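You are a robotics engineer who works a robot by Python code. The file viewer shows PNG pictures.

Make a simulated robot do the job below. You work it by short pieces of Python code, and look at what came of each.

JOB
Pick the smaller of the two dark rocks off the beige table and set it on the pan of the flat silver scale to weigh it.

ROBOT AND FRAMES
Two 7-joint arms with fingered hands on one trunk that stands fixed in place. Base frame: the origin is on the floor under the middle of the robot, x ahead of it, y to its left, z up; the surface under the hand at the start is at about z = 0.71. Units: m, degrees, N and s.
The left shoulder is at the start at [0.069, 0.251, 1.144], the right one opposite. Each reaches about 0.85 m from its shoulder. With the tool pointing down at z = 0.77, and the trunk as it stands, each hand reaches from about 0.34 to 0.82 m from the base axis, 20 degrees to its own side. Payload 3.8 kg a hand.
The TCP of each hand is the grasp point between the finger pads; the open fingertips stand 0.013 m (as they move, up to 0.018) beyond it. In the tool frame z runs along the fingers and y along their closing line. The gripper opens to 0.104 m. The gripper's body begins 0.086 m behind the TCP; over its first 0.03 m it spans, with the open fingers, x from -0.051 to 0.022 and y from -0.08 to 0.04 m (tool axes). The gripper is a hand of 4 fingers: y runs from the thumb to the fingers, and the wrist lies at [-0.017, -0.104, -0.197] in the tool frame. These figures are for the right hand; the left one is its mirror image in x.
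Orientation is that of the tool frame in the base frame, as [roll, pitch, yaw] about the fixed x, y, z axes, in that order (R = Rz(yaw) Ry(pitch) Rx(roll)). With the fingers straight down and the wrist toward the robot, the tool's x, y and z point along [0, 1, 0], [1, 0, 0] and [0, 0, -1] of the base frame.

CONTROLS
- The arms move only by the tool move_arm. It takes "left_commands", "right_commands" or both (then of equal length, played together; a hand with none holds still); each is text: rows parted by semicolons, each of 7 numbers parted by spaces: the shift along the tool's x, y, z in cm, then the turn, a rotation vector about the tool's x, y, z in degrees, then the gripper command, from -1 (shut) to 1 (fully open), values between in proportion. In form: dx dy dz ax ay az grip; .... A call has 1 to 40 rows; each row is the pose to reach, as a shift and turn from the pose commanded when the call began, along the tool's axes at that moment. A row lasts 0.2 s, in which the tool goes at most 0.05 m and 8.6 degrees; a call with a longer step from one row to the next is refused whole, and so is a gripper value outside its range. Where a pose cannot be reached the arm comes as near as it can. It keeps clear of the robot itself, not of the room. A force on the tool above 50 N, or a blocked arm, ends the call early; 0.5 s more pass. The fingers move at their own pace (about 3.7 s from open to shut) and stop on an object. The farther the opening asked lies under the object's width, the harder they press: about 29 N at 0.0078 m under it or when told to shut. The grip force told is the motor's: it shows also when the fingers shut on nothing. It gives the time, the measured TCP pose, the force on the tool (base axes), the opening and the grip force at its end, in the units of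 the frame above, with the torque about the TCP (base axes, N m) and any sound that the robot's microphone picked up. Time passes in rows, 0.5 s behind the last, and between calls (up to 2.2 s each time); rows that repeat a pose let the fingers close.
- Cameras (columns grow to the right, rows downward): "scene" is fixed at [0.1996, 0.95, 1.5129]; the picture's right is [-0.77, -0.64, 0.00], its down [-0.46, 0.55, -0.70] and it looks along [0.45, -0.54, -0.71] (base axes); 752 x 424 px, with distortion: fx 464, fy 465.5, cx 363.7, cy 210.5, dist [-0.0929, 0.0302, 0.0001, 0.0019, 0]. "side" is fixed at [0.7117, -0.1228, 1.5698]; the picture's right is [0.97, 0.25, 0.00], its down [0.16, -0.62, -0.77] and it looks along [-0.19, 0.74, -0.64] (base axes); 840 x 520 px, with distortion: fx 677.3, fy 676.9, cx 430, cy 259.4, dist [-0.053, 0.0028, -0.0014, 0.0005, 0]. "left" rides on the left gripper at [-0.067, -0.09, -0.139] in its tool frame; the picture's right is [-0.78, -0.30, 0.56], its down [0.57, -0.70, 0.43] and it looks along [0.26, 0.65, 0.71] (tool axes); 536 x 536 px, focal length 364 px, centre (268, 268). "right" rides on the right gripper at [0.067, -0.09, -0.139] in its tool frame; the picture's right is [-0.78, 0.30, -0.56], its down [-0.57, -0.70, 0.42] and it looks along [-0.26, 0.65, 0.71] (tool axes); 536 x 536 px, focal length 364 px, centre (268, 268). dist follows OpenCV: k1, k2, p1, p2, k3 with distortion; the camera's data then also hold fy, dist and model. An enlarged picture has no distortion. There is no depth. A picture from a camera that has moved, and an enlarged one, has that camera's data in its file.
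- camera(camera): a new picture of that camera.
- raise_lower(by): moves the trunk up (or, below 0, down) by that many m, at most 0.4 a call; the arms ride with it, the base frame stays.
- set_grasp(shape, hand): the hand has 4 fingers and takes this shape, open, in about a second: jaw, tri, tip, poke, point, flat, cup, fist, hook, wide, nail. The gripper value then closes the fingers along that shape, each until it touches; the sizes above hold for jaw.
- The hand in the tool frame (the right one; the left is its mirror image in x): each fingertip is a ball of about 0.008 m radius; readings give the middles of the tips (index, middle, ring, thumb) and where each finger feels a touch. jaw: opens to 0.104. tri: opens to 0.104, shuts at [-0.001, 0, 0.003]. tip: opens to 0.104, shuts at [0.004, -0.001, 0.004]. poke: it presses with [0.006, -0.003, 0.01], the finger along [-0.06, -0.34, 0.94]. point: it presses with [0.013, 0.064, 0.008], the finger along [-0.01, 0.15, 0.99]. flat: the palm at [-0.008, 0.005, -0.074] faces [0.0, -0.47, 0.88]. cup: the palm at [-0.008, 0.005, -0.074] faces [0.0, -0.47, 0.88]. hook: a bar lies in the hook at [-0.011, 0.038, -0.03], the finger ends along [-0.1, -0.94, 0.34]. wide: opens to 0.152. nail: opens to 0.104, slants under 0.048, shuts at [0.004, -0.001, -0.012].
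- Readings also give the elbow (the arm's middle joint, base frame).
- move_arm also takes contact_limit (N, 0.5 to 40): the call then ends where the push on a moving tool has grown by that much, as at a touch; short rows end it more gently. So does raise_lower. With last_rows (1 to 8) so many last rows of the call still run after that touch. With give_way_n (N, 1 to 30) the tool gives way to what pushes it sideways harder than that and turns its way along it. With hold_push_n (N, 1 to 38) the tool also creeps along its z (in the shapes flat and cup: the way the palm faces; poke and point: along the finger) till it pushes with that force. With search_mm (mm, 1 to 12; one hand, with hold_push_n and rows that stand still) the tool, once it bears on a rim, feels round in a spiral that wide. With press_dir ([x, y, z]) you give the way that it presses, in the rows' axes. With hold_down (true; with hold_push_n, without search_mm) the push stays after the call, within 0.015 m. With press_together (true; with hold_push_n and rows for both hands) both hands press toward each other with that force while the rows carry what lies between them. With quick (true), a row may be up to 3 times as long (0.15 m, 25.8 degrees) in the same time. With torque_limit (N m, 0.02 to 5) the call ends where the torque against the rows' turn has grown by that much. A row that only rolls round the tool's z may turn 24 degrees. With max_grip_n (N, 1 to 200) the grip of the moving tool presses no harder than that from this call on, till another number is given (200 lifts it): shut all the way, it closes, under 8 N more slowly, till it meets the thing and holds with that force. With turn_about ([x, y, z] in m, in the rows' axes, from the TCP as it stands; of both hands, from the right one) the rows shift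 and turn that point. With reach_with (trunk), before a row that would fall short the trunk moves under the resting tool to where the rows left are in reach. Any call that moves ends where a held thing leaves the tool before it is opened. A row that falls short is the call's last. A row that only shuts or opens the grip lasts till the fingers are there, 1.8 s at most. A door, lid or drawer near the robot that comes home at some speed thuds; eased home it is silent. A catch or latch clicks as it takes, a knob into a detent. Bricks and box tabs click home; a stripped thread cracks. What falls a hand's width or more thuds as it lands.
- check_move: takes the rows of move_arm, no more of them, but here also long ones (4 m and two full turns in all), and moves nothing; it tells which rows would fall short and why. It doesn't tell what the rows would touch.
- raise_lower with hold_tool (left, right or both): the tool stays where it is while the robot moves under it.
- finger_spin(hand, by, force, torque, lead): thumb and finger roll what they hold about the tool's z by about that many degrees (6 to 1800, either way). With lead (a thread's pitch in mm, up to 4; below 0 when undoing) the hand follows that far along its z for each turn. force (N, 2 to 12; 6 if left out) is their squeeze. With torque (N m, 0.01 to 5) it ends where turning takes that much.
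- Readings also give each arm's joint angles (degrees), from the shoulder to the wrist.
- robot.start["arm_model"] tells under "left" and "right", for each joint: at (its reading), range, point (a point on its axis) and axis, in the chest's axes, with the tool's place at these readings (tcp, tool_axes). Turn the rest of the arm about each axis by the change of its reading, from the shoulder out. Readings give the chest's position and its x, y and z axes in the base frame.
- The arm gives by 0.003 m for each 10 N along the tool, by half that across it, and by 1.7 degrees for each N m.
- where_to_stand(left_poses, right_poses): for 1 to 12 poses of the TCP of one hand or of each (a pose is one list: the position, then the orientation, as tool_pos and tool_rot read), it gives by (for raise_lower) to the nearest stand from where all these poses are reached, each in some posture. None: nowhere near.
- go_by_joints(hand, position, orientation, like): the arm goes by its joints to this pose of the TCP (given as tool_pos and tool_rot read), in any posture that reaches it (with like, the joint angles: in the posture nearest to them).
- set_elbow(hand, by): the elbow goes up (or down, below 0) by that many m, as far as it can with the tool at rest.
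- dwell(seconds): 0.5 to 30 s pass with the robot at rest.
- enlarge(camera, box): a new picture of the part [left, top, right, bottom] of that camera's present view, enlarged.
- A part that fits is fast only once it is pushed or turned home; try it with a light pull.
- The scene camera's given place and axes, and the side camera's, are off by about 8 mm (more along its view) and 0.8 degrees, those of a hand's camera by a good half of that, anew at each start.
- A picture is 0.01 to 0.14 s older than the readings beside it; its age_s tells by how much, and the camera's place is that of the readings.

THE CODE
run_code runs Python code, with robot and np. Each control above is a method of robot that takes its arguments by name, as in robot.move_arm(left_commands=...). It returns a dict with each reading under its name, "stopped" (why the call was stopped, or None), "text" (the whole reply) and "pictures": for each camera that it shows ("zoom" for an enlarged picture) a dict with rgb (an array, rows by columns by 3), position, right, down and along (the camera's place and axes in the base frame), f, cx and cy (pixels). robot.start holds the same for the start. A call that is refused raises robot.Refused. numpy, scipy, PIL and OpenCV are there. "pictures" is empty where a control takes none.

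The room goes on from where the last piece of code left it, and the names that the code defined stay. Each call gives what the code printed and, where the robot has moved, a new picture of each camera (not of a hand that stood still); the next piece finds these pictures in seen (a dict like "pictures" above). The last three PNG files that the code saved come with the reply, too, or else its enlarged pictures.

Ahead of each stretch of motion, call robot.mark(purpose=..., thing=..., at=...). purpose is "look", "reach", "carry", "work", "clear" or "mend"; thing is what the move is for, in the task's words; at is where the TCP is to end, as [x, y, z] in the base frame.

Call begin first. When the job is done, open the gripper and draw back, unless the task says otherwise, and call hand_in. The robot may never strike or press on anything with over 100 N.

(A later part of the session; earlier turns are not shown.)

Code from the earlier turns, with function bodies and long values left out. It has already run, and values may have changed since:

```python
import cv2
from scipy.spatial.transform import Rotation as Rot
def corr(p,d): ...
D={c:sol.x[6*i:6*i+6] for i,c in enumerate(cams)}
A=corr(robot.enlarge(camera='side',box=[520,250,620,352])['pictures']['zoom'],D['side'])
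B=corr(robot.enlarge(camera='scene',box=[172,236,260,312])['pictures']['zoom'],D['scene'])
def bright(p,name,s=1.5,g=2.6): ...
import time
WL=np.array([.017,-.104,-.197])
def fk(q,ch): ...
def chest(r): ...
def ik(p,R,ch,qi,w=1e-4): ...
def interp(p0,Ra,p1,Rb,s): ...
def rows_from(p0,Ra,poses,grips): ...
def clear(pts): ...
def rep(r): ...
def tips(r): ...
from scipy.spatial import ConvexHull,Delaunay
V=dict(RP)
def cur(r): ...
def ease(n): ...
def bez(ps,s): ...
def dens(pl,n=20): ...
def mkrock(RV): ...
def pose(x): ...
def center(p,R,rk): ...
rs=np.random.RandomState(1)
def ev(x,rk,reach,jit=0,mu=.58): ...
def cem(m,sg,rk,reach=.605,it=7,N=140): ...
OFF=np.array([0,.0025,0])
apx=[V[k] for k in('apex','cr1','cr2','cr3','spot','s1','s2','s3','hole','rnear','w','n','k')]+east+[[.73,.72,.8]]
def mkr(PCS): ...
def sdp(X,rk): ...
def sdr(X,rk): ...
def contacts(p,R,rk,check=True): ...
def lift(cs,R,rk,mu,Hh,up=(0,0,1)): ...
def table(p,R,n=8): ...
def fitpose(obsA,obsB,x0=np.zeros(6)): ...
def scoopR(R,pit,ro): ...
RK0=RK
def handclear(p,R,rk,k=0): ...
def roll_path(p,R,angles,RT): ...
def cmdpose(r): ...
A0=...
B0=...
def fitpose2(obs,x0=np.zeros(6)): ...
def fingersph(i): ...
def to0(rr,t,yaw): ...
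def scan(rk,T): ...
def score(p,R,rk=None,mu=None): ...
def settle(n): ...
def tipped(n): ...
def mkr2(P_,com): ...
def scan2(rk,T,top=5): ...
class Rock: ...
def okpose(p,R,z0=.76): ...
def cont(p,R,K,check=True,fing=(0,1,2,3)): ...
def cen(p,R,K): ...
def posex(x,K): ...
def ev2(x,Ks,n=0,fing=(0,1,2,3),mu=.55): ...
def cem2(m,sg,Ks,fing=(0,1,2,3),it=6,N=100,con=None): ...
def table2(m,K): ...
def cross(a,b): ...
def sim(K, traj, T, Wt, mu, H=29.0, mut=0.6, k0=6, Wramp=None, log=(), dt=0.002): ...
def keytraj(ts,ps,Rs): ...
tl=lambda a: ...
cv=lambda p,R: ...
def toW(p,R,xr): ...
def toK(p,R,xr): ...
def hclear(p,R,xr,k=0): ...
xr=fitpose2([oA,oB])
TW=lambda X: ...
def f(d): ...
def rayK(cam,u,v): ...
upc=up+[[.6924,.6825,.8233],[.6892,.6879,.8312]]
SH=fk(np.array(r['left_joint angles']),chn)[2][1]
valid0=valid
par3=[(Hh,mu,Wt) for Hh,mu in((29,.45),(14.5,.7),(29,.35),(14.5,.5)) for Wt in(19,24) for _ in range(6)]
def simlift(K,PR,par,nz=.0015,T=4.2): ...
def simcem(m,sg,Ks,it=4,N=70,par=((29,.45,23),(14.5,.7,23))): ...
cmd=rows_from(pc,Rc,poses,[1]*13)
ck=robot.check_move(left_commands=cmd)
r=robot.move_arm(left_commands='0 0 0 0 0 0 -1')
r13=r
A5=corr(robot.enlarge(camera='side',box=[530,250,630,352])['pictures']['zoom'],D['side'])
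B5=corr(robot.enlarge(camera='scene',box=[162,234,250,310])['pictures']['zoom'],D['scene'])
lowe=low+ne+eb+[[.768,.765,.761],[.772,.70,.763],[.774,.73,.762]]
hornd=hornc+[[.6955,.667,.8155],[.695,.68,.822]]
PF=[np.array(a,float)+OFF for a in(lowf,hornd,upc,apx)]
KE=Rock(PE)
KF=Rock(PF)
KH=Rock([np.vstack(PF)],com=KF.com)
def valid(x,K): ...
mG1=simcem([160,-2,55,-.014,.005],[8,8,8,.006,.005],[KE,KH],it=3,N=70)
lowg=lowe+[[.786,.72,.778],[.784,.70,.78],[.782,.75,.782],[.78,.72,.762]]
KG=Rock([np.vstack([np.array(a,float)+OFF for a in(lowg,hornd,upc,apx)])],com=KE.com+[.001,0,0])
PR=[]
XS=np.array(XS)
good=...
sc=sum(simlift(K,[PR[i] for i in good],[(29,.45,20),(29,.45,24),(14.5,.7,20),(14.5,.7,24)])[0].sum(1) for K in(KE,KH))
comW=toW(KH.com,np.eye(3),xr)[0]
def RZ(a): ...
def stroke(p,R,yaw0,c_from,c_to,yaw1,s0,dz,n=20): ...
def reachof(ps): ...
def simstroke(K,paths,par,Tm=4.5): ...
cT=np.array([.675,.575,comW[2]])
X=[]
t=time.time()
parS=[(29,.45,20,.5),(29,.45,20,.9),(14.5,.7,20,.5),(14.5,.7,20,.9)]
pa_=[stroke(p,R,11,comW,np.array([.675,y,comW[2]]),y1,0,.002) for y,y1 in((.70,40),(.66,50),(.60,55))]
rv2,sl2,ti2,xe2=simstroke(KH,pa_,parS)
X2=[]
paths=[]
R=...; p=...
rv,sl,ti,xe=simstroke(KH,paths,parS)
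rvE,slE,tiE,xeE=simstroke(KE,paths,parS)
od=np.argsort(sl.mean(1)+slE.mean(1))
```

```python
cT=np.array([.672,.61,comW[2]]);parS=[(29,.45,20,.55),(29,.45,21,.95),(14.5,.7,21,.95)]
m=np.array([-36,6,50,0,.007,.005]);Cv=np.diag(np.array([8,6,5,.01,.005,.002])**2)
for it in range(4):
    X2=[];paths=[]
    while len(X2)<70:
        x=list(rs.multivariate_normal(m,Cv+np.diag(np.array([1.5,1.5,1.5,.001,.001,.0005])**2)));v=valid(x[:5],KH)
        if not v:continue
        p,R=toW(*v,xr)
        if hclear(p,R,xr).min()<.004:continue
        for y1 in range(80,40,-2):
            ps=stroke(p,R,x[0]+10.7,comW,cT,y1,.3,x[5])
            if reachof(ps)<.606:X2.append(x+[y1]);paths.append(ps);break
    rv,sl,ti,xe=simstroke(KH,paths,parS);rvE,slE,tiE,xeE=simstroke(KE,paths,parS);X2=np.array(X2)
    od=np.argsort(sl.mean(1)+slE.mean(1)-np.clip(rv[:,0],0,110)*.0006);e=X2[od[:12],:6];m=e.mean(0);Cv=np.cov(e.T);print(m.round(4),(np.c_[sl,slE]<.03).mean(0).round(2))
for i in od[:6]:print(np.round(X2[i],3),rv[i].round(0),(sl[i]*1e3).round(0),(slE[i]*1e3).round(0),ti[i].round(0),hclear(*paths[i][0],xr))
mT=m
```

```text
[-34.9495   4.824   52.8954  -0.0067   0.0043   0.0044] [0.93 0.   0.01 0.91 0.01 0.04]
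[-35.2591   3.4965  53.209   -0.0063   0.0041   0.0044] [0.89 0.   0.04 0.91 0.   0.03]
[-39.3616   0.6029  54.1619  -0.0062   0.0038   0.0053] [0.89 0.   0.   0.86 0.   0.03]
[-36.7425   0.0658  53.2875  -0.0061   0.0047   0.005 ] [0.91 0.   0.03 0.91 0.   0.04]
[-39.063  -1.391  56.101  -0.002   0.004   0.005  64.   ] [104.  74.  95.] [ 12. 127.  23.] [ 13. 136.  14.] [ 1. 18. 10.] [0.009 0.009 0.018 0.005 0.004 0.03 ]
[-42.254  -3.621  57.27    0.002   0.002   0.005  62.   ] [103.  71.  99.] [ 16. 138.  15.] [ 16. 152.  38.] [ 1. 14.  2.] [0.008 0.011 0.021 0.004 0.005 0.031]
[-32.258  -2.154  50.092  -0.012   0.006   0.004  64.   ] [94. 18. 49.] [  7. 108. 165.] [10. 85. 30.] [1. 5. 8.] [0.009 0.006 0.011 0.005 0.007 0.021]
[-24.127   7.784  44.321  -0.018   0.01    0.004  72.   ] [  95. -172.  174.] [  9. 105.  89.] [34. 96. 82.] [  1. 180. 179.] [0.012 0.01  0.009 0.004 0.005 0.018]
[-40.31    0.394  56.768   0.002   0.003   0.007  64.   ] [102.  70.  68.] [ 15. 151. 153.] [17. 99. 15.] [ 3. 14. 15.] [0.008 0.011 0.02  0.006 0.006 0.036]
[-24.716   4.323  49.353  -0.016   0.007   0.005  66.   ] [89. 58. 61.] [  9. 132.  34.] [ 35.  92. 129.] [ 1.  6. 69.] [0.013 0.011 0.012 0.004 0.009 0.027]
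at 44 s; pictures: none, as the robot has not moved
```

```python
mT=[-37,6,50,.006,.007];pT,RT_=toW(*posex(mT,KH),xr);print(pT,hclear(pT,RT_,xr))
for dz in(.001,.003,.005):
    ps=stroke(pT,RT_,-26.3,comW,cT,68,.3,dz);o_=[simstroke(K,[ps],parS+[(29,.45,21,.75),(14.5,.7,21,.75)]) for K in(KH,KE)];print(dz,reachof(ps),[(a[0].round(0),(a[1]*1e3).round(0)) for a in o_])
pc,Rc,err=cmdpose(r);print(pc,hclear(pc,Rc,xr));chn=chest(r)
for bk in(.008,.015,.025):
    posesT=[]
    for s in ease(10):
        p,R=interp(pc,Rc,pT,RT_,s);posesT.append((p-R[:,2]*bk*np.sin(np.pi*s)**.7,R))
    print(bk,np.array([hclear(p,R,xr).min() for p,R in posesT]))
q=np.array(r['left_joint angles']);ps=stroke(pT,RT_,-26.3,comW,cT,68,.3,.003)
xf=np.array([cT[0]-KH.com[0],cT[1]-KH.com[1],0,0,0,np.radians(112)]);pF,RF=toW(*posex([163,-3,52,-.016,.007],KH),xf);print('G1',pF,np.linalg.norm(pF+RF@WL-SH),pF+RF@[-.067,-.09,-.139])
seq=posesT+ps+[(cT+RZ(a)@(ps[-1][0]-ps[-1][1][:,2]*.05-cT)+[0,0,.06],RZ(a)@ps[-1][1]) for a in np.linspace(-20,-130,12)]+[(pF-RF[:,2]*.06,RF),(pF,RF)]
pP=np.array([.492,.6,pF[2]+.02])
seq+=[interp(pF+[0,0,.04],RF,pP+[0,0,.02],RZ(95)@RF,s) for s in np.linspace(0,1,13)]
for i,(p,R) in enumerate(seq):
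    q,e=ik(p,R,chn,q);pts=fk(q,chn)[2]
    if i%3==0 or e>.001:print(i,p.round(3),q.round(0),round(e,3),pts[3].round(2),pts[5].round(2),clear(pts))
```

```text
[0.74710799 0.7443092  0.80660505] [0.005 0.012 0.017 0.004 0.005 0.039]
0.001 0.5903231204015442 [(array([[105., 100.,  73., 103.,  99.]]), array([[ 10.,  13., 193.,  11.,  11.]])), (array([[105.,  90., 100., 103., 104.]]), array([[11., 51., 12., 12., 10.]]))]
0.003 0.5906329072735625 [(array([[105., 101.,  96., 103., 104.]]), array([[11., 13., 15., 11., 10.]])), (array([[105.,  96., 102., 104., 104.]]), array([[11., 22., 11., 12., 10.]]))]
0.005 0.5909493005565074 [(array([[105., 100.,  99., 103., 104.]]), array([[12., 14., 12., 12., 10.]])), (array([[105.,  93., 102., 104., 105.]]), array([[12., 45., 11., 13., 10.]]))]
[0.74612162 0.72451199 0.79240173] [ 0.007  0.014  0.012 -0.004  0.007  0.009]
0.008 [-0.003 -0.002 -0.001  0.001  0.002  0.001  0.002  0.003  0.004  0.004]
0.015 [-0.002 -0.     0.002  0.003  0.004  0.004  0.004  0.004  0.004  0.004]
0.025 [-0.001  0.003  0.007  0.009  0.01   0.008  0.007  0.006  0.005  0.004]
G1 [0.6651185  0.62251322 0.79112699] 0.5611753680164644 [0.50722571 0.69719722 0.82857252]
0 [0.747 0.721 0.795] [-29. 131.  37.  51.  68. -54.  -1.] 0.0 [0.4  0.48 0.95] [0.69 0.56 0.93] (0.122, 0.084)
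3 [0.747 0.713 0.811] [-20. 122.  38.  63.  66. -47.  -7.] 0.0 [0.35 0.51 0.95] [0.65 0.57 0.95] (0.071, 0.081)
6 [0.742 0.727 0.815] [-17. 111.  43.  64.  81. -35. -34.] 0.0 [0.31 0.54 0.92] [0.59 0.63 0.95] (0.013, 0.065)
9 [0.747 0.744 0.807] [-25. 109.  52.  56. 104. -31. -62.] 0.0 [0.31 0.55 0.91] [0.58 0.67 0.93] (0.011, 0.057)
12 [0.744 0.743 0.808] [-21. 111.  46.  62.  73. -34. -23.] 0.0 [0.31 0.54 0.92] [0.6  0.63 0.94] (0.019, 0.063)
15 [0.741 0.741 0.81 ] [-24. 119.  43.  61.  56. -48.   7.] 0.0 [0.35 0.52 0.94] [0.64 0.59 0.94] (0.062, 0.073)
18 [0.718 0.725 0.81 ] [-26. 125.  42.  61.  53. -64.  23.] 0.0 [0.37 0.5  0.95] [0.67 0.55 0.94] (0.093, 0.081)
21 [0.692 0.7   0.81 ] [-27. 130.  41.  59.  55. -80.  33.] 0.0 [0.39 0.48 0.95] [0.69 0.52 0.94] (0.118, 0.086)
24 [0.674 0.672 0.81 ] [-30. 135.  42.  55.  59. -91.  39.] 0.0 [0.42 0.46 0.95] [0.71 0.49 0.94] (0.143, 0.091)
27 [0.664 0.64  0.81 ] [ -33.  140.   42.   50.   63. -100.   44.] 0.0 [0.44 0.44 0.95] [0.73 0.47 0.94] (0.164, 0.094)
30 [0.66  0.606 0.81 ] [ -35.  143.   43.   49.   66. -107.   47.] 0.0 [0.45 0.43 0.95] [0.75 0.44 0.94] (0.176, 0.098)
33 [0.676 0.579 0.902] [-10. 129.  45.  84.  56. -93.  31.] 0.0 [0.35 0.49 1.  ] [0.64 0.4  1.03] (0.104, 0.103)
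36 [0.66  0.581 0.902] [  2. 108.  46. 103.  53. -77.   9.] 0.0 [0.27 0.55 0.95] [0.54 0.45 1.03] (-0.013, 0.074)
39 [0.647 0.591 0.902] [ 10.  91.  51. 102.  73. -64. -34.] 0.0 [0.22 0.57 0.87] [0.47 0.54 1.03] (-0.071, 0.037)
42 [0.641 0.606 0.902] [ 11.  91.  52.  81. 113. -66. -84.] 0.0 [0.22 0.57 0.87] [0.46 0.65 1.03] (-0.072, 0.036)
45 [0.665 0.623 0.831] [  -6.  101.   45.   59.  144.  -74. -130.] 0.0 [0.26 0.56 0.9 ] [0.51 0.71 0.97] (-0.037, 0.053)
48 [0.622 0.617 0.831] [  3.  81.  58.  92. 101. -67. -86.] 0.0 [0.2  0.57 0.82] [0.45 0.63 0.97] (-0.086, -0.005)
51 [0.579 0.611 0.831] [  1.  74.  64. 112.  72. -73. -51.] 0.0 [0.18 0.57 0.78] [0.41 0.56 0.97] (-0.09, -0.036)
54 [0.535 0.606 0.831] [ -0.  75.  65. 125.  52. -88. -23.] 0.0 [0.18 0.57 0.79] [0.41 0.49 0.97] (-0.09, -0.029)
57 [0.492 0.6   0.831] [  -2.   82.   62.  129.   42. -108.   -0.] 0.0 [0.2  0.57 0.82] [0.42 0.44 0.97] (-0.087, 0.001)
at 44 s; pictures: scene, side
```

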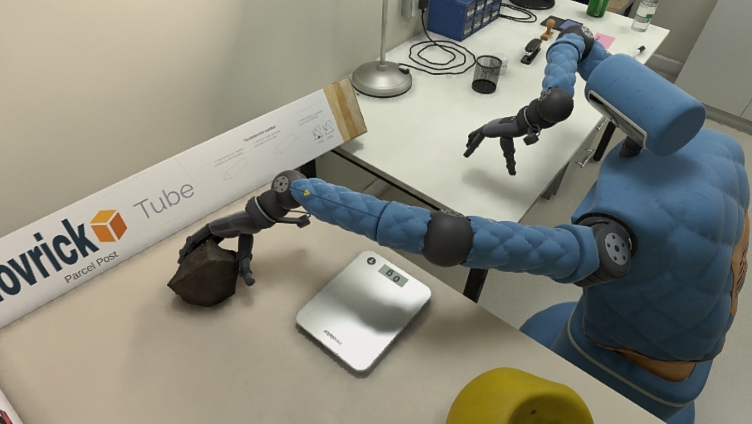

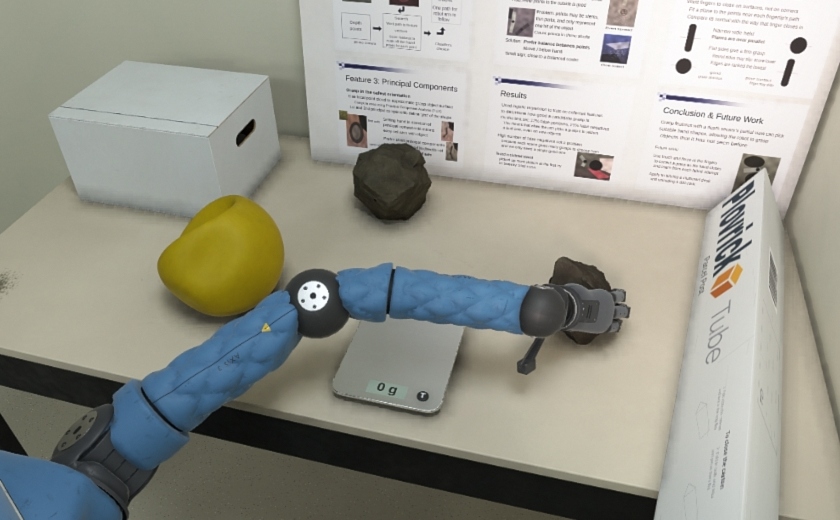

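```python
robot.mark(purpose='mend',thing='the smaller dark rock',at=[float(a) for a in pT])
r=robot.set_elbow(hand='left',by=.04);rep(r)
pc,Rc,err=cmdpose(r);print(pc,err);assert err<.01
posesT=[]
for s in ease(11):
    p,R=interp(pc,Rc,pT,RT_,s);posesT.append((p-R[:,2]*.022*max(0,np.sin(np.pi*s))**.7,R))
def predict(r,poses):
    q=np.array(r['left_joint angles']);ch=chest(r);cl=[]
    for p,R in poses:q,e=ik(p,R,ch,q);cl.append(clear(fk(q,ch)[2]))
    return q.round(0),fk(q,ch)[2][3].round(3),np.min(cl,0)
pr=predict(r,posesT);print(pr);assert pr[2].min()>.02
cmd=rows_from(pc,Rc,[(pc,Rc)]+posesT,[1]*12);ck=robot.check_move(left_commands=cmd);assert 'every row' in ck['text'],ck['text']
r=robot.move_arm(left_commands=cmd);print(r['text']);r14=r
A5=corr(robot.enlarge(camera='side',box=[530,250,630,352])['pictures']['zoom'],D['side'])
B5=corr(robot.enlarge(camera='scene',box=[162,234,250,310])['pictures']['zoom'],D['scene'])
_=bright(A5,'a.png',1.5,2.3);_=bright(B5,'b.png',2,3)
```

```text
{'stopped': None, 'clock': 45.2, 'left_tool_pos': [0.7497, 0.7205, 0.7919], 'left_tool_rot': [-166.8, -55.1, 90.3], 'left_wrist_force': [6.2, -2.6, -0.7], 'left_moment': [0.04, -0.28, -0.03], 'left_width': 0.0974, 'left_finger_force': 28.9, 'left_shape': 'wide', 'left_fingertips': [[-0.0117, 0.0589, 0.0022], [0.0111, 0.057, 0.0045], [0.0342, 0.0542, 0.0], [-0.0003, -0.0613, 0.0018]], 'left_touch': [[-0.0099, 0.0459, -0.0264], [0.0102, 0.0526, 0.0046], None, [0.0021, -0.0477, -0.024]], 'left_joint angles': [-29.0, 132.4, 34.7, 50.6, 69.5, -54.1, 0.4], 'left_elbow': [0.4015, 0.4756, 0.9527], 'right_tool_pos': [0.5113, 0.0725, 0.7904], 'trunk travel left (down, up)': [-0.006, 0.75], 'chest position': [0.181, 0.0008, 0.8541]}
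[0.74631741 0.72402569 0.79232581] 0.00047138854073658365
(array([-25., 109.,  51.,  55., 105., -30., -63.]), array([0.308, 0.547, 0.909]), array([0.009, 0.059]))
Traceback (most recent call last):
  File "code74", line 12, in <module>
    pr=predict(r,posesT);print(pr);assert pr[2].min()>.02
                                          ^^^^^^^^^^^^^^^
AssertionError
at 45 s; pictures: scene, left, side
```

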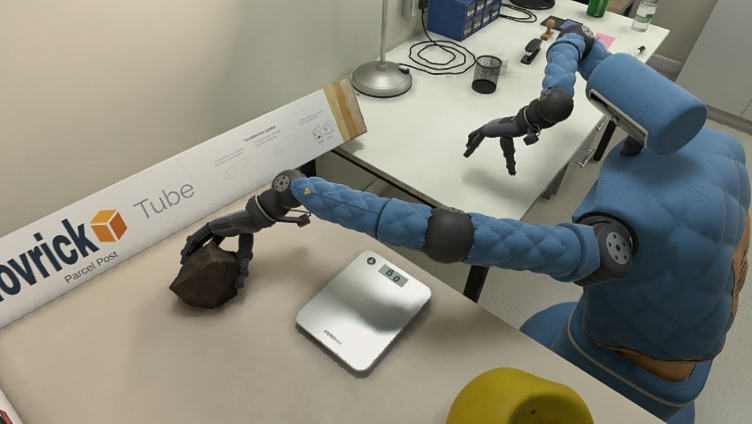

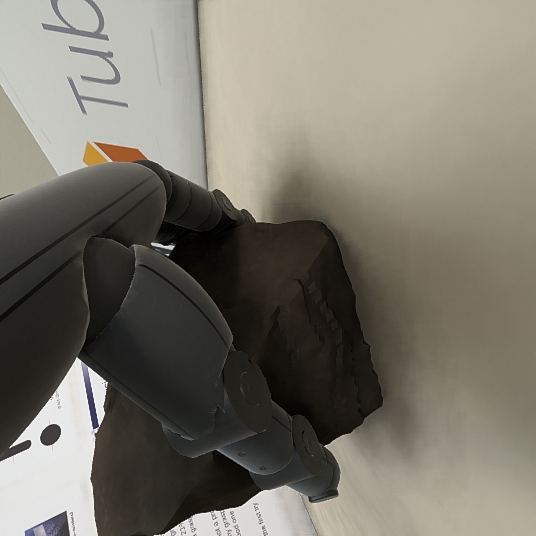

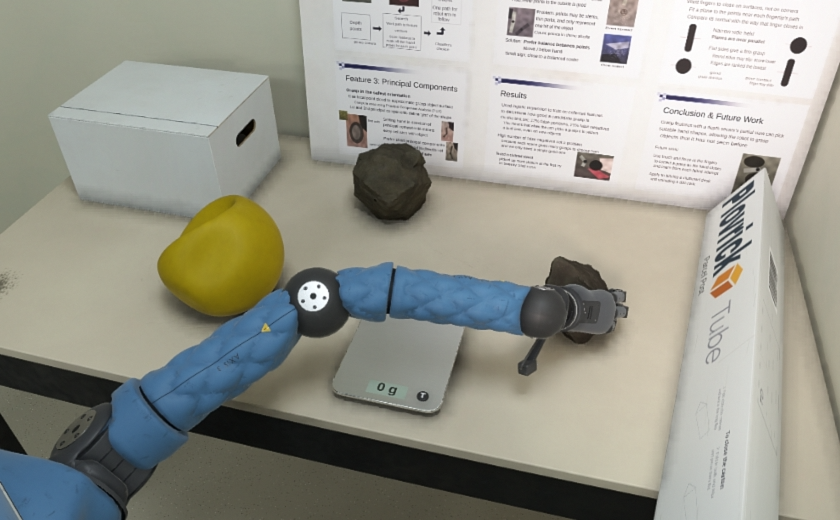

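```python
print(r['text'][-700:]);r14=r
A5=corr(robot.enlarge(camera='side',box=[530,250,630,352])['pictures']['zoom'],D['side'])
B5=corr(robot.enlarge(camera='scene',box=[162,234,250,310])['pictures']['zoom'],D['scene'])
C5=robot.enlarge(camera='left',box=[70,176,430,536])['pictures']['zoom']
_=bright(A5,'a.png',1.5,2.3);_=bright(B5,'b.png',2,3);_=bright(C5,'c.png',1.5,4)
```

```text
es: [-29.0, 132.4, 34.7, 50.6, 69.5, -54.1, 0.4]
left_elbow: [0.4015, 0.4756, 0.9527]
right_tool_pos: [0.5113, 0.0725, 0.7904]
right_tool_rot: [-179.3, 0.0, 90.1]
right_wrist_force: [-0.5, 0.3, 0.7]
right_moment: [-0.02, -0.01, -0.02]
right_width: 0.1036
right_finger_force: 0.0
right_shape: jaw
right_fingertips: [[0.0109, 0.0584, 0.0033], [-0.0105, 0.0593, 0.0042], [-0.0349, 0.0593, 0.0], [-0.0003, -0.0599, 0.0009]]
right_joint angles: [145.7, 2.6, -84.8, 111.8, -96.4, 97.5, -71.6]
right_elbow: [0.478, -0.2388, 1.0043]
trunk travel left (down, up): [-0.006, 0.75]
chest position: [0.181, 0.0008, 0.8541]
chest axes: [[0.8824, -0.0007, -0.4704], [0.0001, 1.0, -0.0014], [0.4704, 0.0012, 0.8824]]
at 45 s; pictures: a.png, b.png, c.png
```

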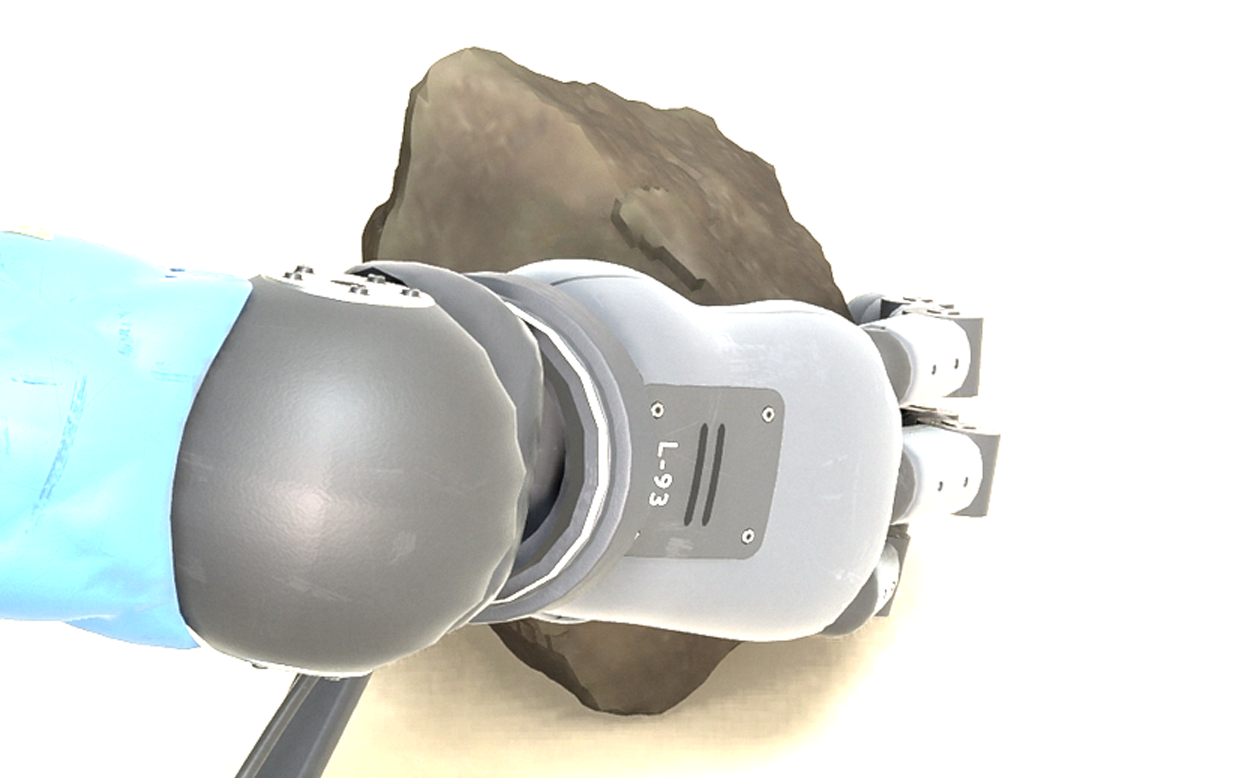

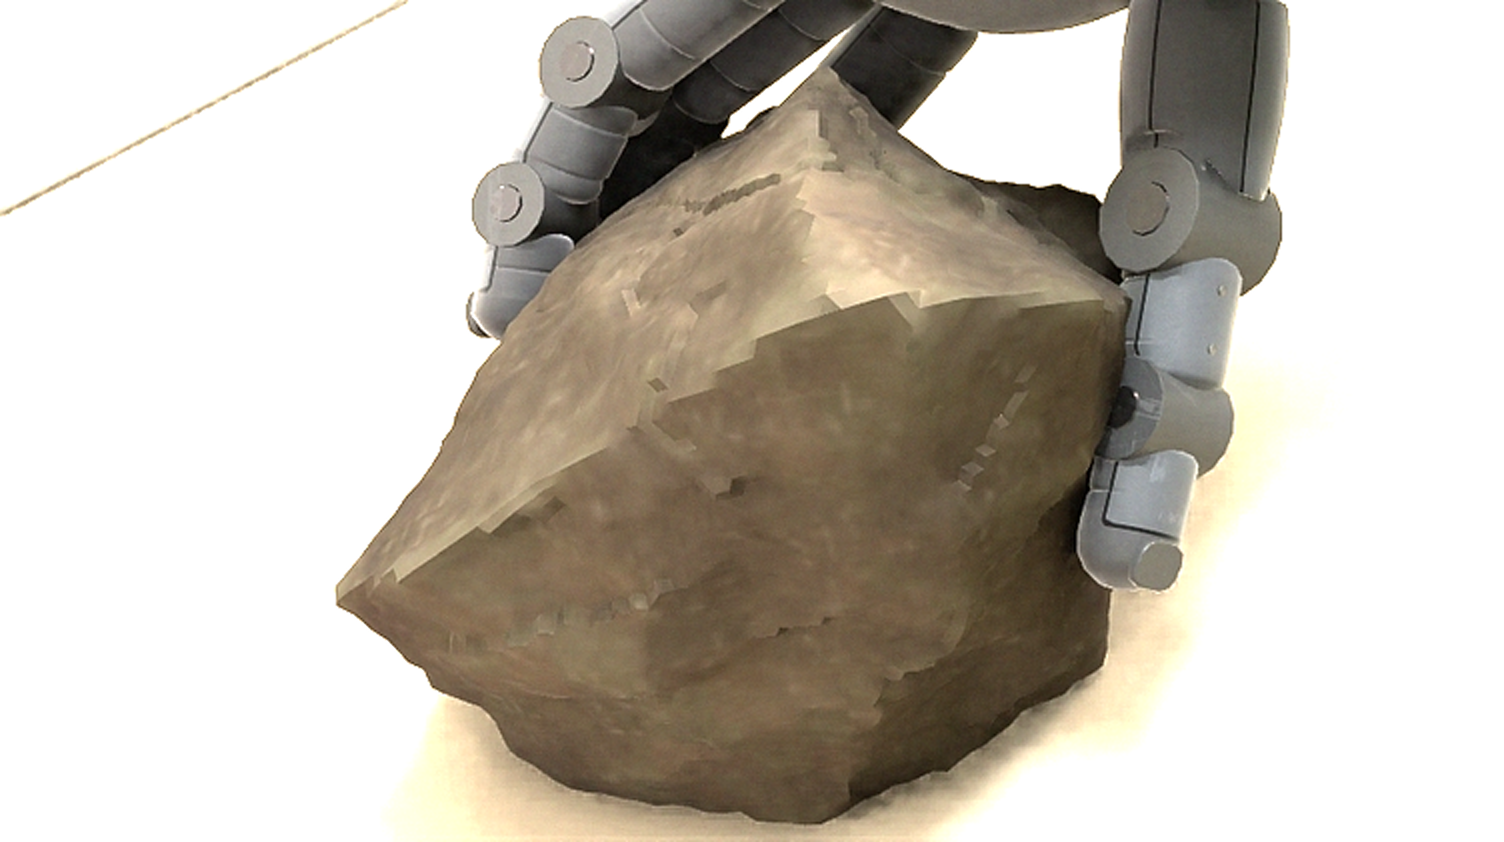

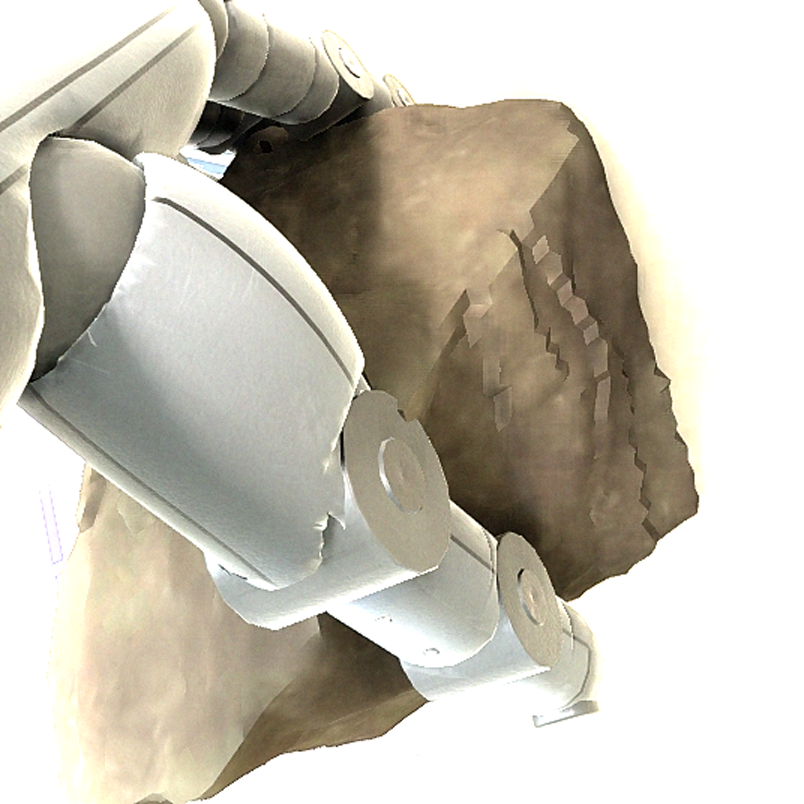

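```python
pc,Rc,err=cmdpose(r)
poses=[(pc+np.array([.001,-.001,.016])*s,Rc) for s in np.linspace(0,1,8)[1:]]
robot.mark(purpose='carry',thing='the smaller dark rock',at=[float(a) for a in poses[-1][0]])
r=robot.move_arm(left_commands=rows_from(pc,Rc,poses,[-1]*7));rep(r);r15=r;print(poses[-1][0])
A6=corr(robot.enlarge(camera='side',box=[530,250,630,352])['pictures']['zoom'],D['side'])
B6=corr(robot.enlarge(camera='scene',box=[162,234,250,310])['pictures']['zoom'],D['scene'])
C6=robot.enlarge(camera='left',box=[70,176,430,536])['pictures']['zoom']
_=bright(A6,'a.png',1.5,2.3);_=bright(B6,'b.png',2,3);_=bright(C6,'c.png',1.5,4)
```

```text
{'stopped': None, 'clock': 47.1, 'left_tool_pos': [0.746, 0.7234, 0.804], 'left_tool_rot': [-165.9, -54.8, 89.7], 'left_wrist_force': [-0.6, 1.0, -17.2], 'left_moment': [-0.12, -0.07, 0.05], 'left_width': 0.0971, 'left_finger_force': 29.3, 'left_shape': 'wide', 'left_fingertips': [[-0.0117, 0.0589, 0.0022], [0.0111, 0.057, 0.0045], [0.0342, 0.0542, 0.0], [-0.0043, -0.0594, 0.0011]], 'left_touch': [[-0.0101, 0.0558, 0.0031], [0.0099, 0.0517, 0.0048], None, [-0.0012, -0.0513, -0.0168]], 'left_joint angles': [-27.8, 132.5, 35.1, 49.6, 70.8, -55.4, -2.3], 'left_elbow': [0.3922, 0.4775, 0.962], 'right_tool_pos': [0.511, 0.0726, 0.7899], 'trunk travel left (down, up)': [-0.007, 0.749], 'chest position': [0.1815, 0.0038, 0.8545]}
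[0.74731741 0.72302569 0.80832581]
at 47 s; pictures: scene, left, side, a.png, b.png, c.png
```

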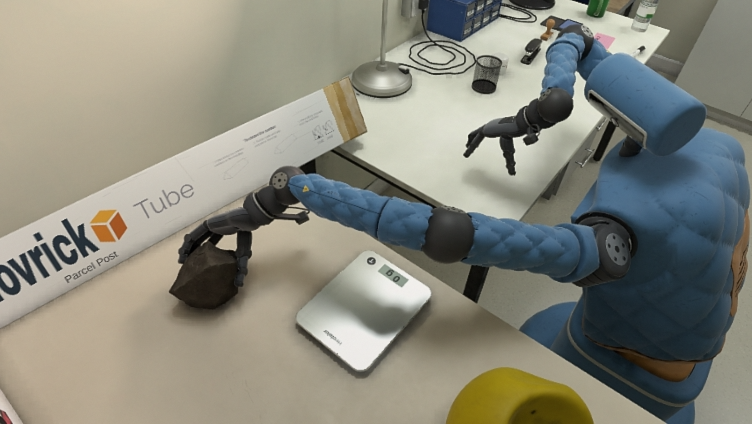

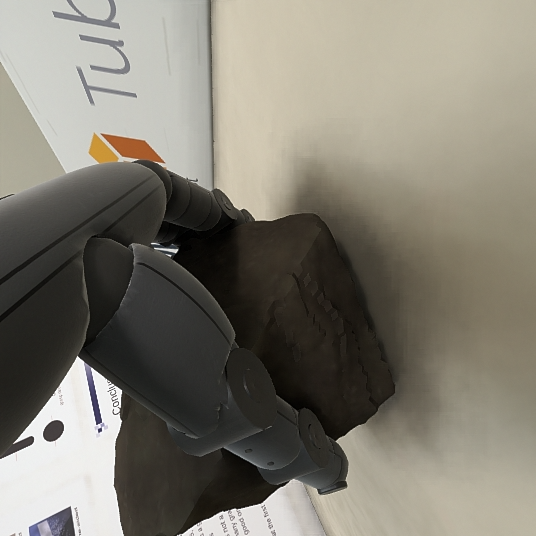

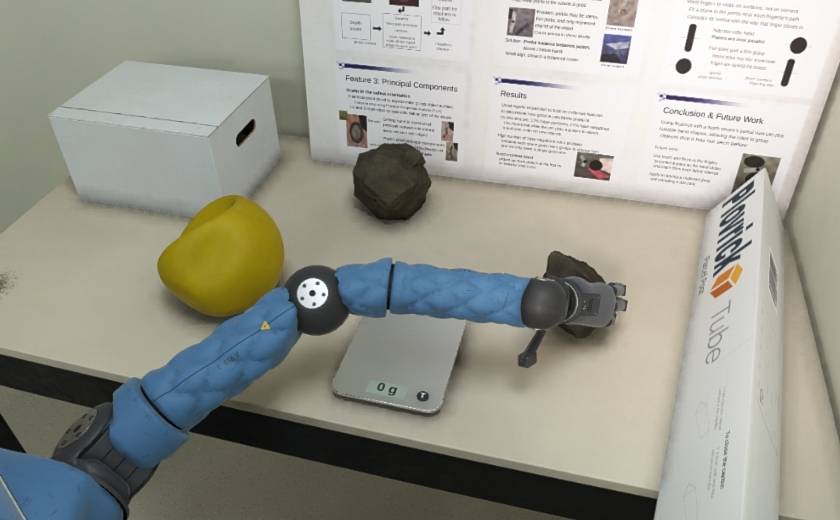

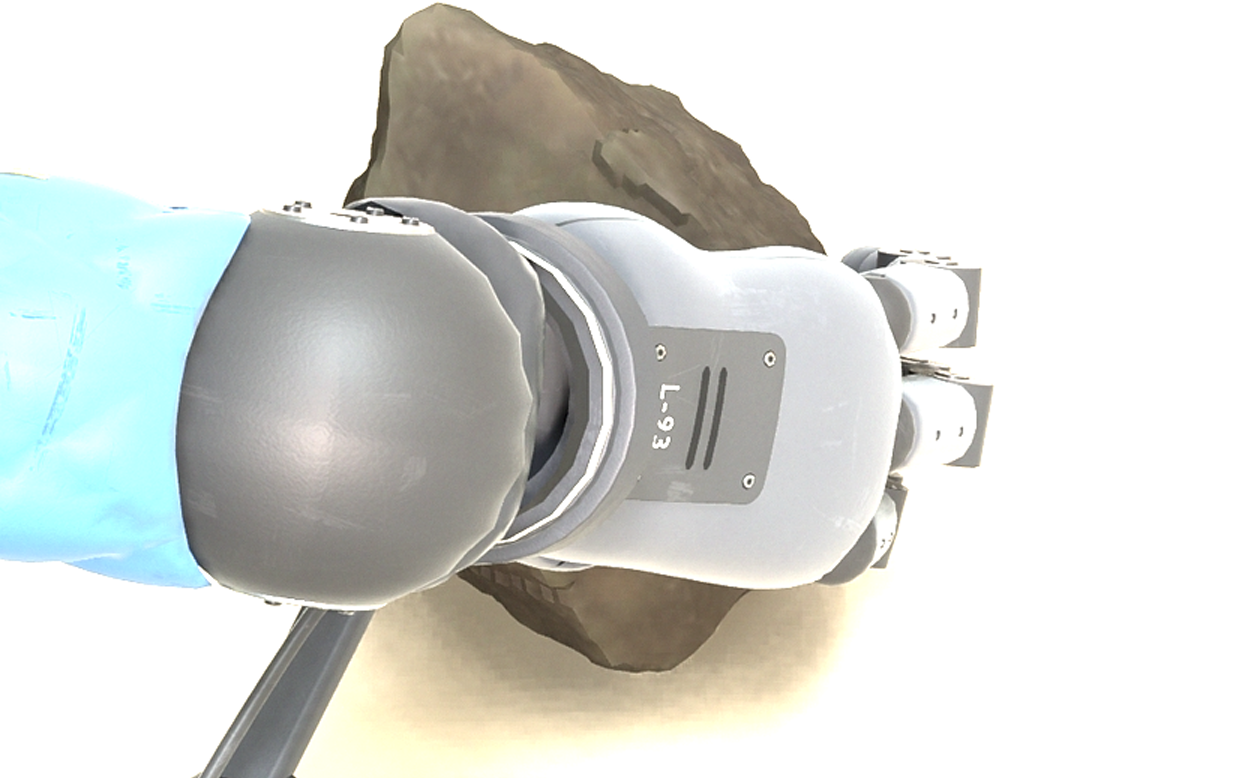

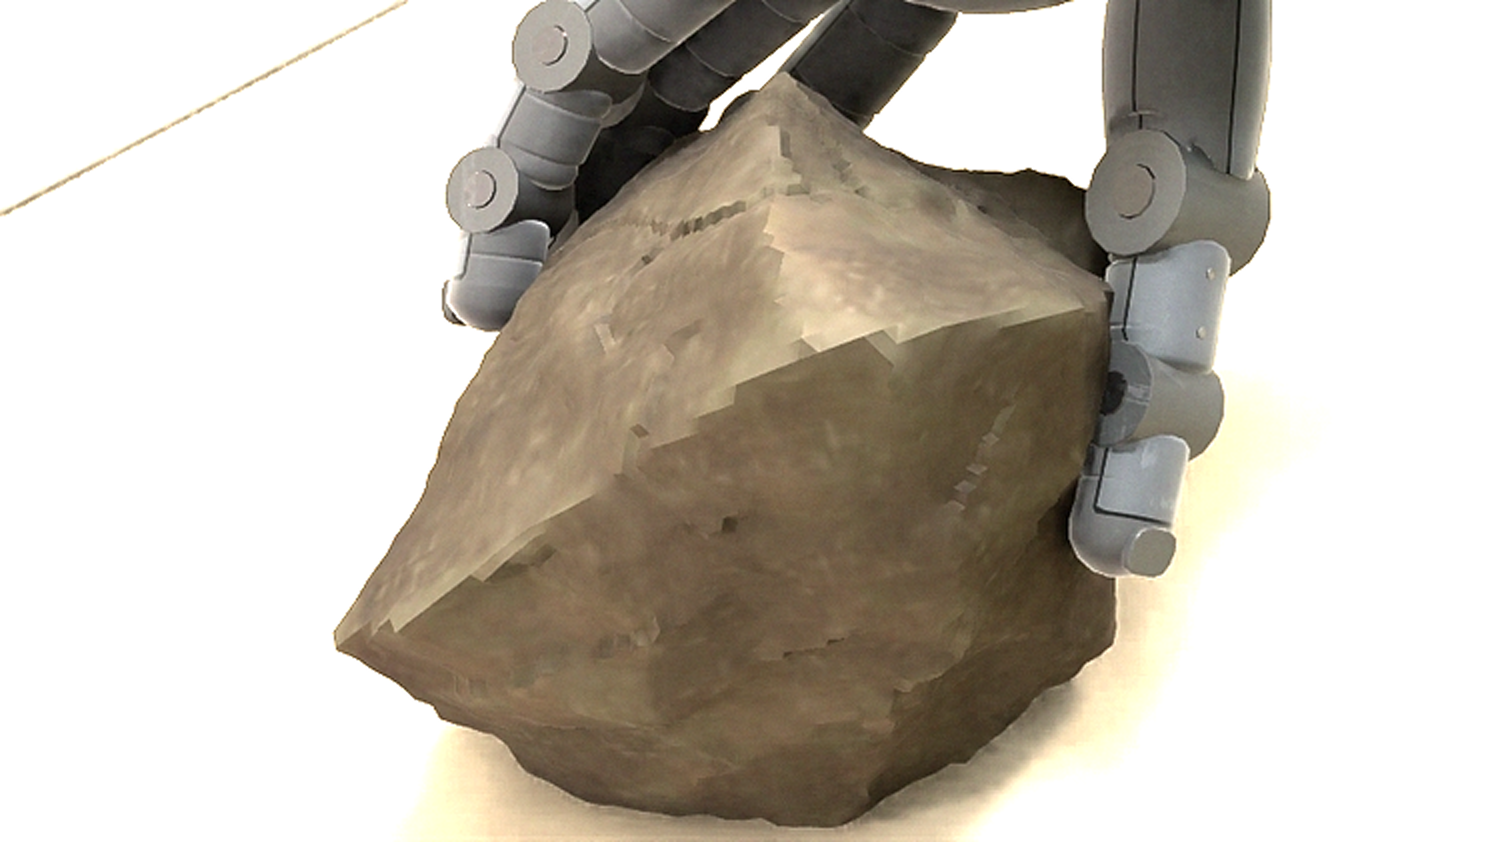

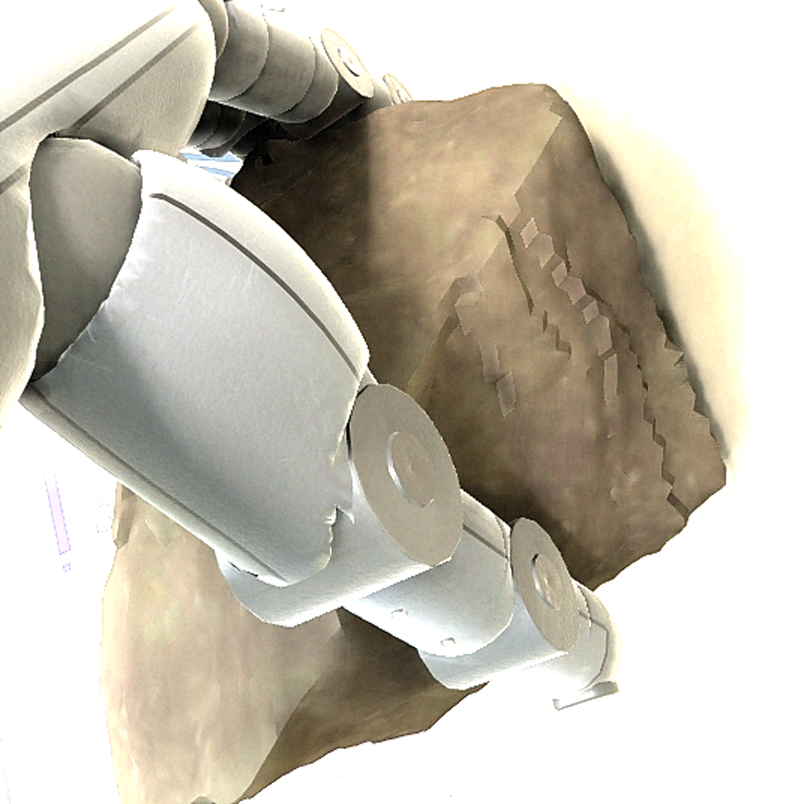

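```python
rA=(A,1.5,{**A0,'notch':(445,80)});rB=(B,2,B0)
x14=fitpose2([(A5,1.5,{'fartip':(472,49),'rfar':(776,166),'cr1':(702,284),'ntl':(596,708),'notch':(420,89)},rA),(B5,2,{'rfar':(337,595),'apex':(830,67),'cr1':(822,112),'fartip':(835,297),'notch':(918,294),'lbot':(1104,661),'patch':(970,470)},rB)])
x15=fitpose2([(A6,1.5,{'fartip':(439,6),'rfar':(744,146),'cr1':(688,219),'ntl':(606,665),'notch':(392,47)},rA),(B6,2,{'rfar':(335,642),'apex':(783,73),'cr1':(779,122),'fartip':(810,341),'notch':(896,333),'lbot':(1113,643),'patch':(964,489)},rB)])
HV=np.vstack(PF);HV=HV[ConvexHull(HV).vertices]
def rockW(X,x):return (X-OFF-RK0['com'])@Rot.from_rotvec(x[3:]).as_matrix().T+RK0['com']+x[:3]+OFF
def rockK(X,x):return (X-OFF-RK0['com']-x[:3])@Rot.from_rotvec(x[3:]).as_matrix()+RK0['com']+OFF
for rr,x in((r14,x14),(r15,x15)):
    p,R=cur(rr);W=rockW(HV,x);print('com',rockW(KF.com,x).round(4),'low',W[np.argsort(W[:,2])[:3]].round(4).tolist())
    print('  touch(rock)',[rockK(p+R@t,x).round(3).tolist() for t in rr['left_touch'] if t is not None])
    print('  touch(world)',[(p+R@t).round(3).tolist() for t in rr['left_touch'] if t is not None])
    print('  tips sd',KF.sd(rockK(tips(rr),x)).round(4),rockK(tips(rr),x).round(3).tolist())
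    print('  horn in tool',((rockW(V['lnear']+OFF,x)-p)@R).round(4),'lc',((rockW(V['lc']+OFF,x)-p)@R).round(4),'rnear',((rockW(V['rnear']+OFF,x)-p)@R).round(4),'com',((rockW(KF.com,x)-p)@R).round(4))
```

```text
[0.0115 0.0089 0.0002] [-0.09  0.05 12.6 ] 5.028432319021647
[0.0073 0.0131 0.0057] [-5.68 -1.62 15.49] 6.584022143339666
com [0.7451 0.7326 0.8076] low [[0.7204, 0.7017, 0.7605], [0.7693, 0.6765, 0.761], [0.7567, 0.7801, 0.7612]]
  touch(rock) [[0.781, 0.682, 0.792], [0.788, 0.719, 0.791], [0.689, 0.693, 0.813]]
  touch(world) [[0.801, 0.703, 0.792], [0.8, 0.74, 0.791], [0.709, 0.693, 0.813]]
  tips sd [0.0178 0.0058 0.0056 0.0109] [[0.792, 0.705, 0.773], [0.793, 0.719, 0.791], [0.793, 0.729, 0.813], [0.674, 0.714, 0.798]]
  horn in tool [-0.0133 -0.0394 -0.0508] lc [ 0.0392 -0.0645 -0.0382] rnear [ 0.0069  0.053  -0.0334] com [ 0.0198 -0.0041  0.002 ]
com [0.7411 0.7368 0.8133] low [[0.7523, 0.7804, 0.763], [0.7081, 0.7676, 0.7634], [0.7556, 0.7973, 0.7655]]
  touch(rock) [[0.787, 0.705, 0.777], [0.787, 0.716, 0.795], [0.684, 0.698, 0.812]]
  touch(world) [[0.799, 0.731, 0.786], [0.795, 0.743, 0.802], [0.7, 0.699, 0.82]]
  tips sd [0.0147 0.0048 0.0058 0.0103] [[0.79, 0.703, 0.776], [0.792, 0.716, 0.795], [0.793, 0.723, 0.818], [0.675, 0.713, 0.802]]
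  horn in tool [-0.0138 -0.0367 -0.0497] lc [ 0.0359 -0.0642 -0.0323] rnear [ 0.0086  0.0546 -0.029 ] com [ 0.0153 -0.0034  0.0066]
at 47 s; pictures: none, as the robot has not moved
```

```python
pc,Rc,err=cmdpose(r)
poses=[(pc+np.array([-.003,-.003,.012])*s,scoopR(Rc,7*s,0)@Rc) for s in ease(7)]
cmd=rows_from(pc,Rc,poses,[-1]*7);assert 'every row' in robot.check_move(left_commands=cmd)['text']
robot.mark(purpose='carry',thing='the smaller dark rock',at=[float(a) for a in poses[-1][0]])
r=robot.move_arm(left_commands=cmd);rep(r);r16=r;print(poses[-1][0])
B7=corr(robot.enlarge(camera='scene',box=[162,234,250,320])['pictures']['zoom'],D['scene'])
C7=robot.enlarge(camera='left',box=[70,176,430,536])['pictures']['zoom']
_=bright(B7,'b.png',1.5,1.6);_=bright(C7,'c.png',1.5,4)
def handshift(a,b):
    ga,gb=[cv2.createCLAHE(4,(6,6)).apply(cv2.cvtColor(np.clip(x['rgb']*3.5,0,255).astype(np.uint8),cv2.COLOR_RGB2GRAY)) for x in(a,b)]
    p0_=np.float32([(500,220),(550,330),(600,330),(505,390),(660,430),(680,505),(465,295),(545,100)])/1.5
    p1_,st_,_=cv2.calcOpticalFlowPyrLK(ga,gb,p0_,None,winSize=(41,41),maxLevel=3);return (p1_-p0_).round(1).tolist()
print(np.round(handshift(C6,C7),1))
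```

```text
{'stopped': None, 'clock': 48.9, 'left_tool_pos': [0.7458, 0.7203, 0.8186], 'left_tool_rot': [-162.0, -61.1, 86.5], 'left_wrist_force': [0.7, -0.7, -18.1], 'left_moment': [-0.22, -0.05, 0.01], 'left_width': 0.097, 'left_finger_force': 28.7, 'left_shape': 'wide', 'left_fingertips': [[-0.0118, 0.0608, 0.002], [0.0104, 0.0582, 0.0037], [0.0342, 0.0542, 0.0], [-0.008, -0.0573, 0.0019]], 'left_touch': [[-0.0097, 0.048, -0.0192], [0.0094, 0.0535, 0.0043], None, [-0.0051, -0.0509, -0.0063]], 'left_joint angles': [-25.7, 133.7, 31.7, 53.9, 64.6, -57.3, 1.6], 'left_elbow': [0.3945, 0.4693, 0.9674], 'right_tool_pos': [0.5111, 0.0727, 0.7895], 'trunk travel left (down, up)': [-0.007, 0.749], 'chest position': [0.1815, 0.0038, 0.8545]}
[0.74431659 0.72014276 0.82012406]
[[-10.2  -9.3]
 [ -3.5 -16.5]
 [ -1.1 -17.5]
 [ 11.5 -15.8]
 [  8.4 -22.2]
 [ 17.5 -21.9]
 [ -6.4 -37.2]
 [-11.4 -11.1]]
at 49 s; pictures: scene, left, side, b.png, c.png
```

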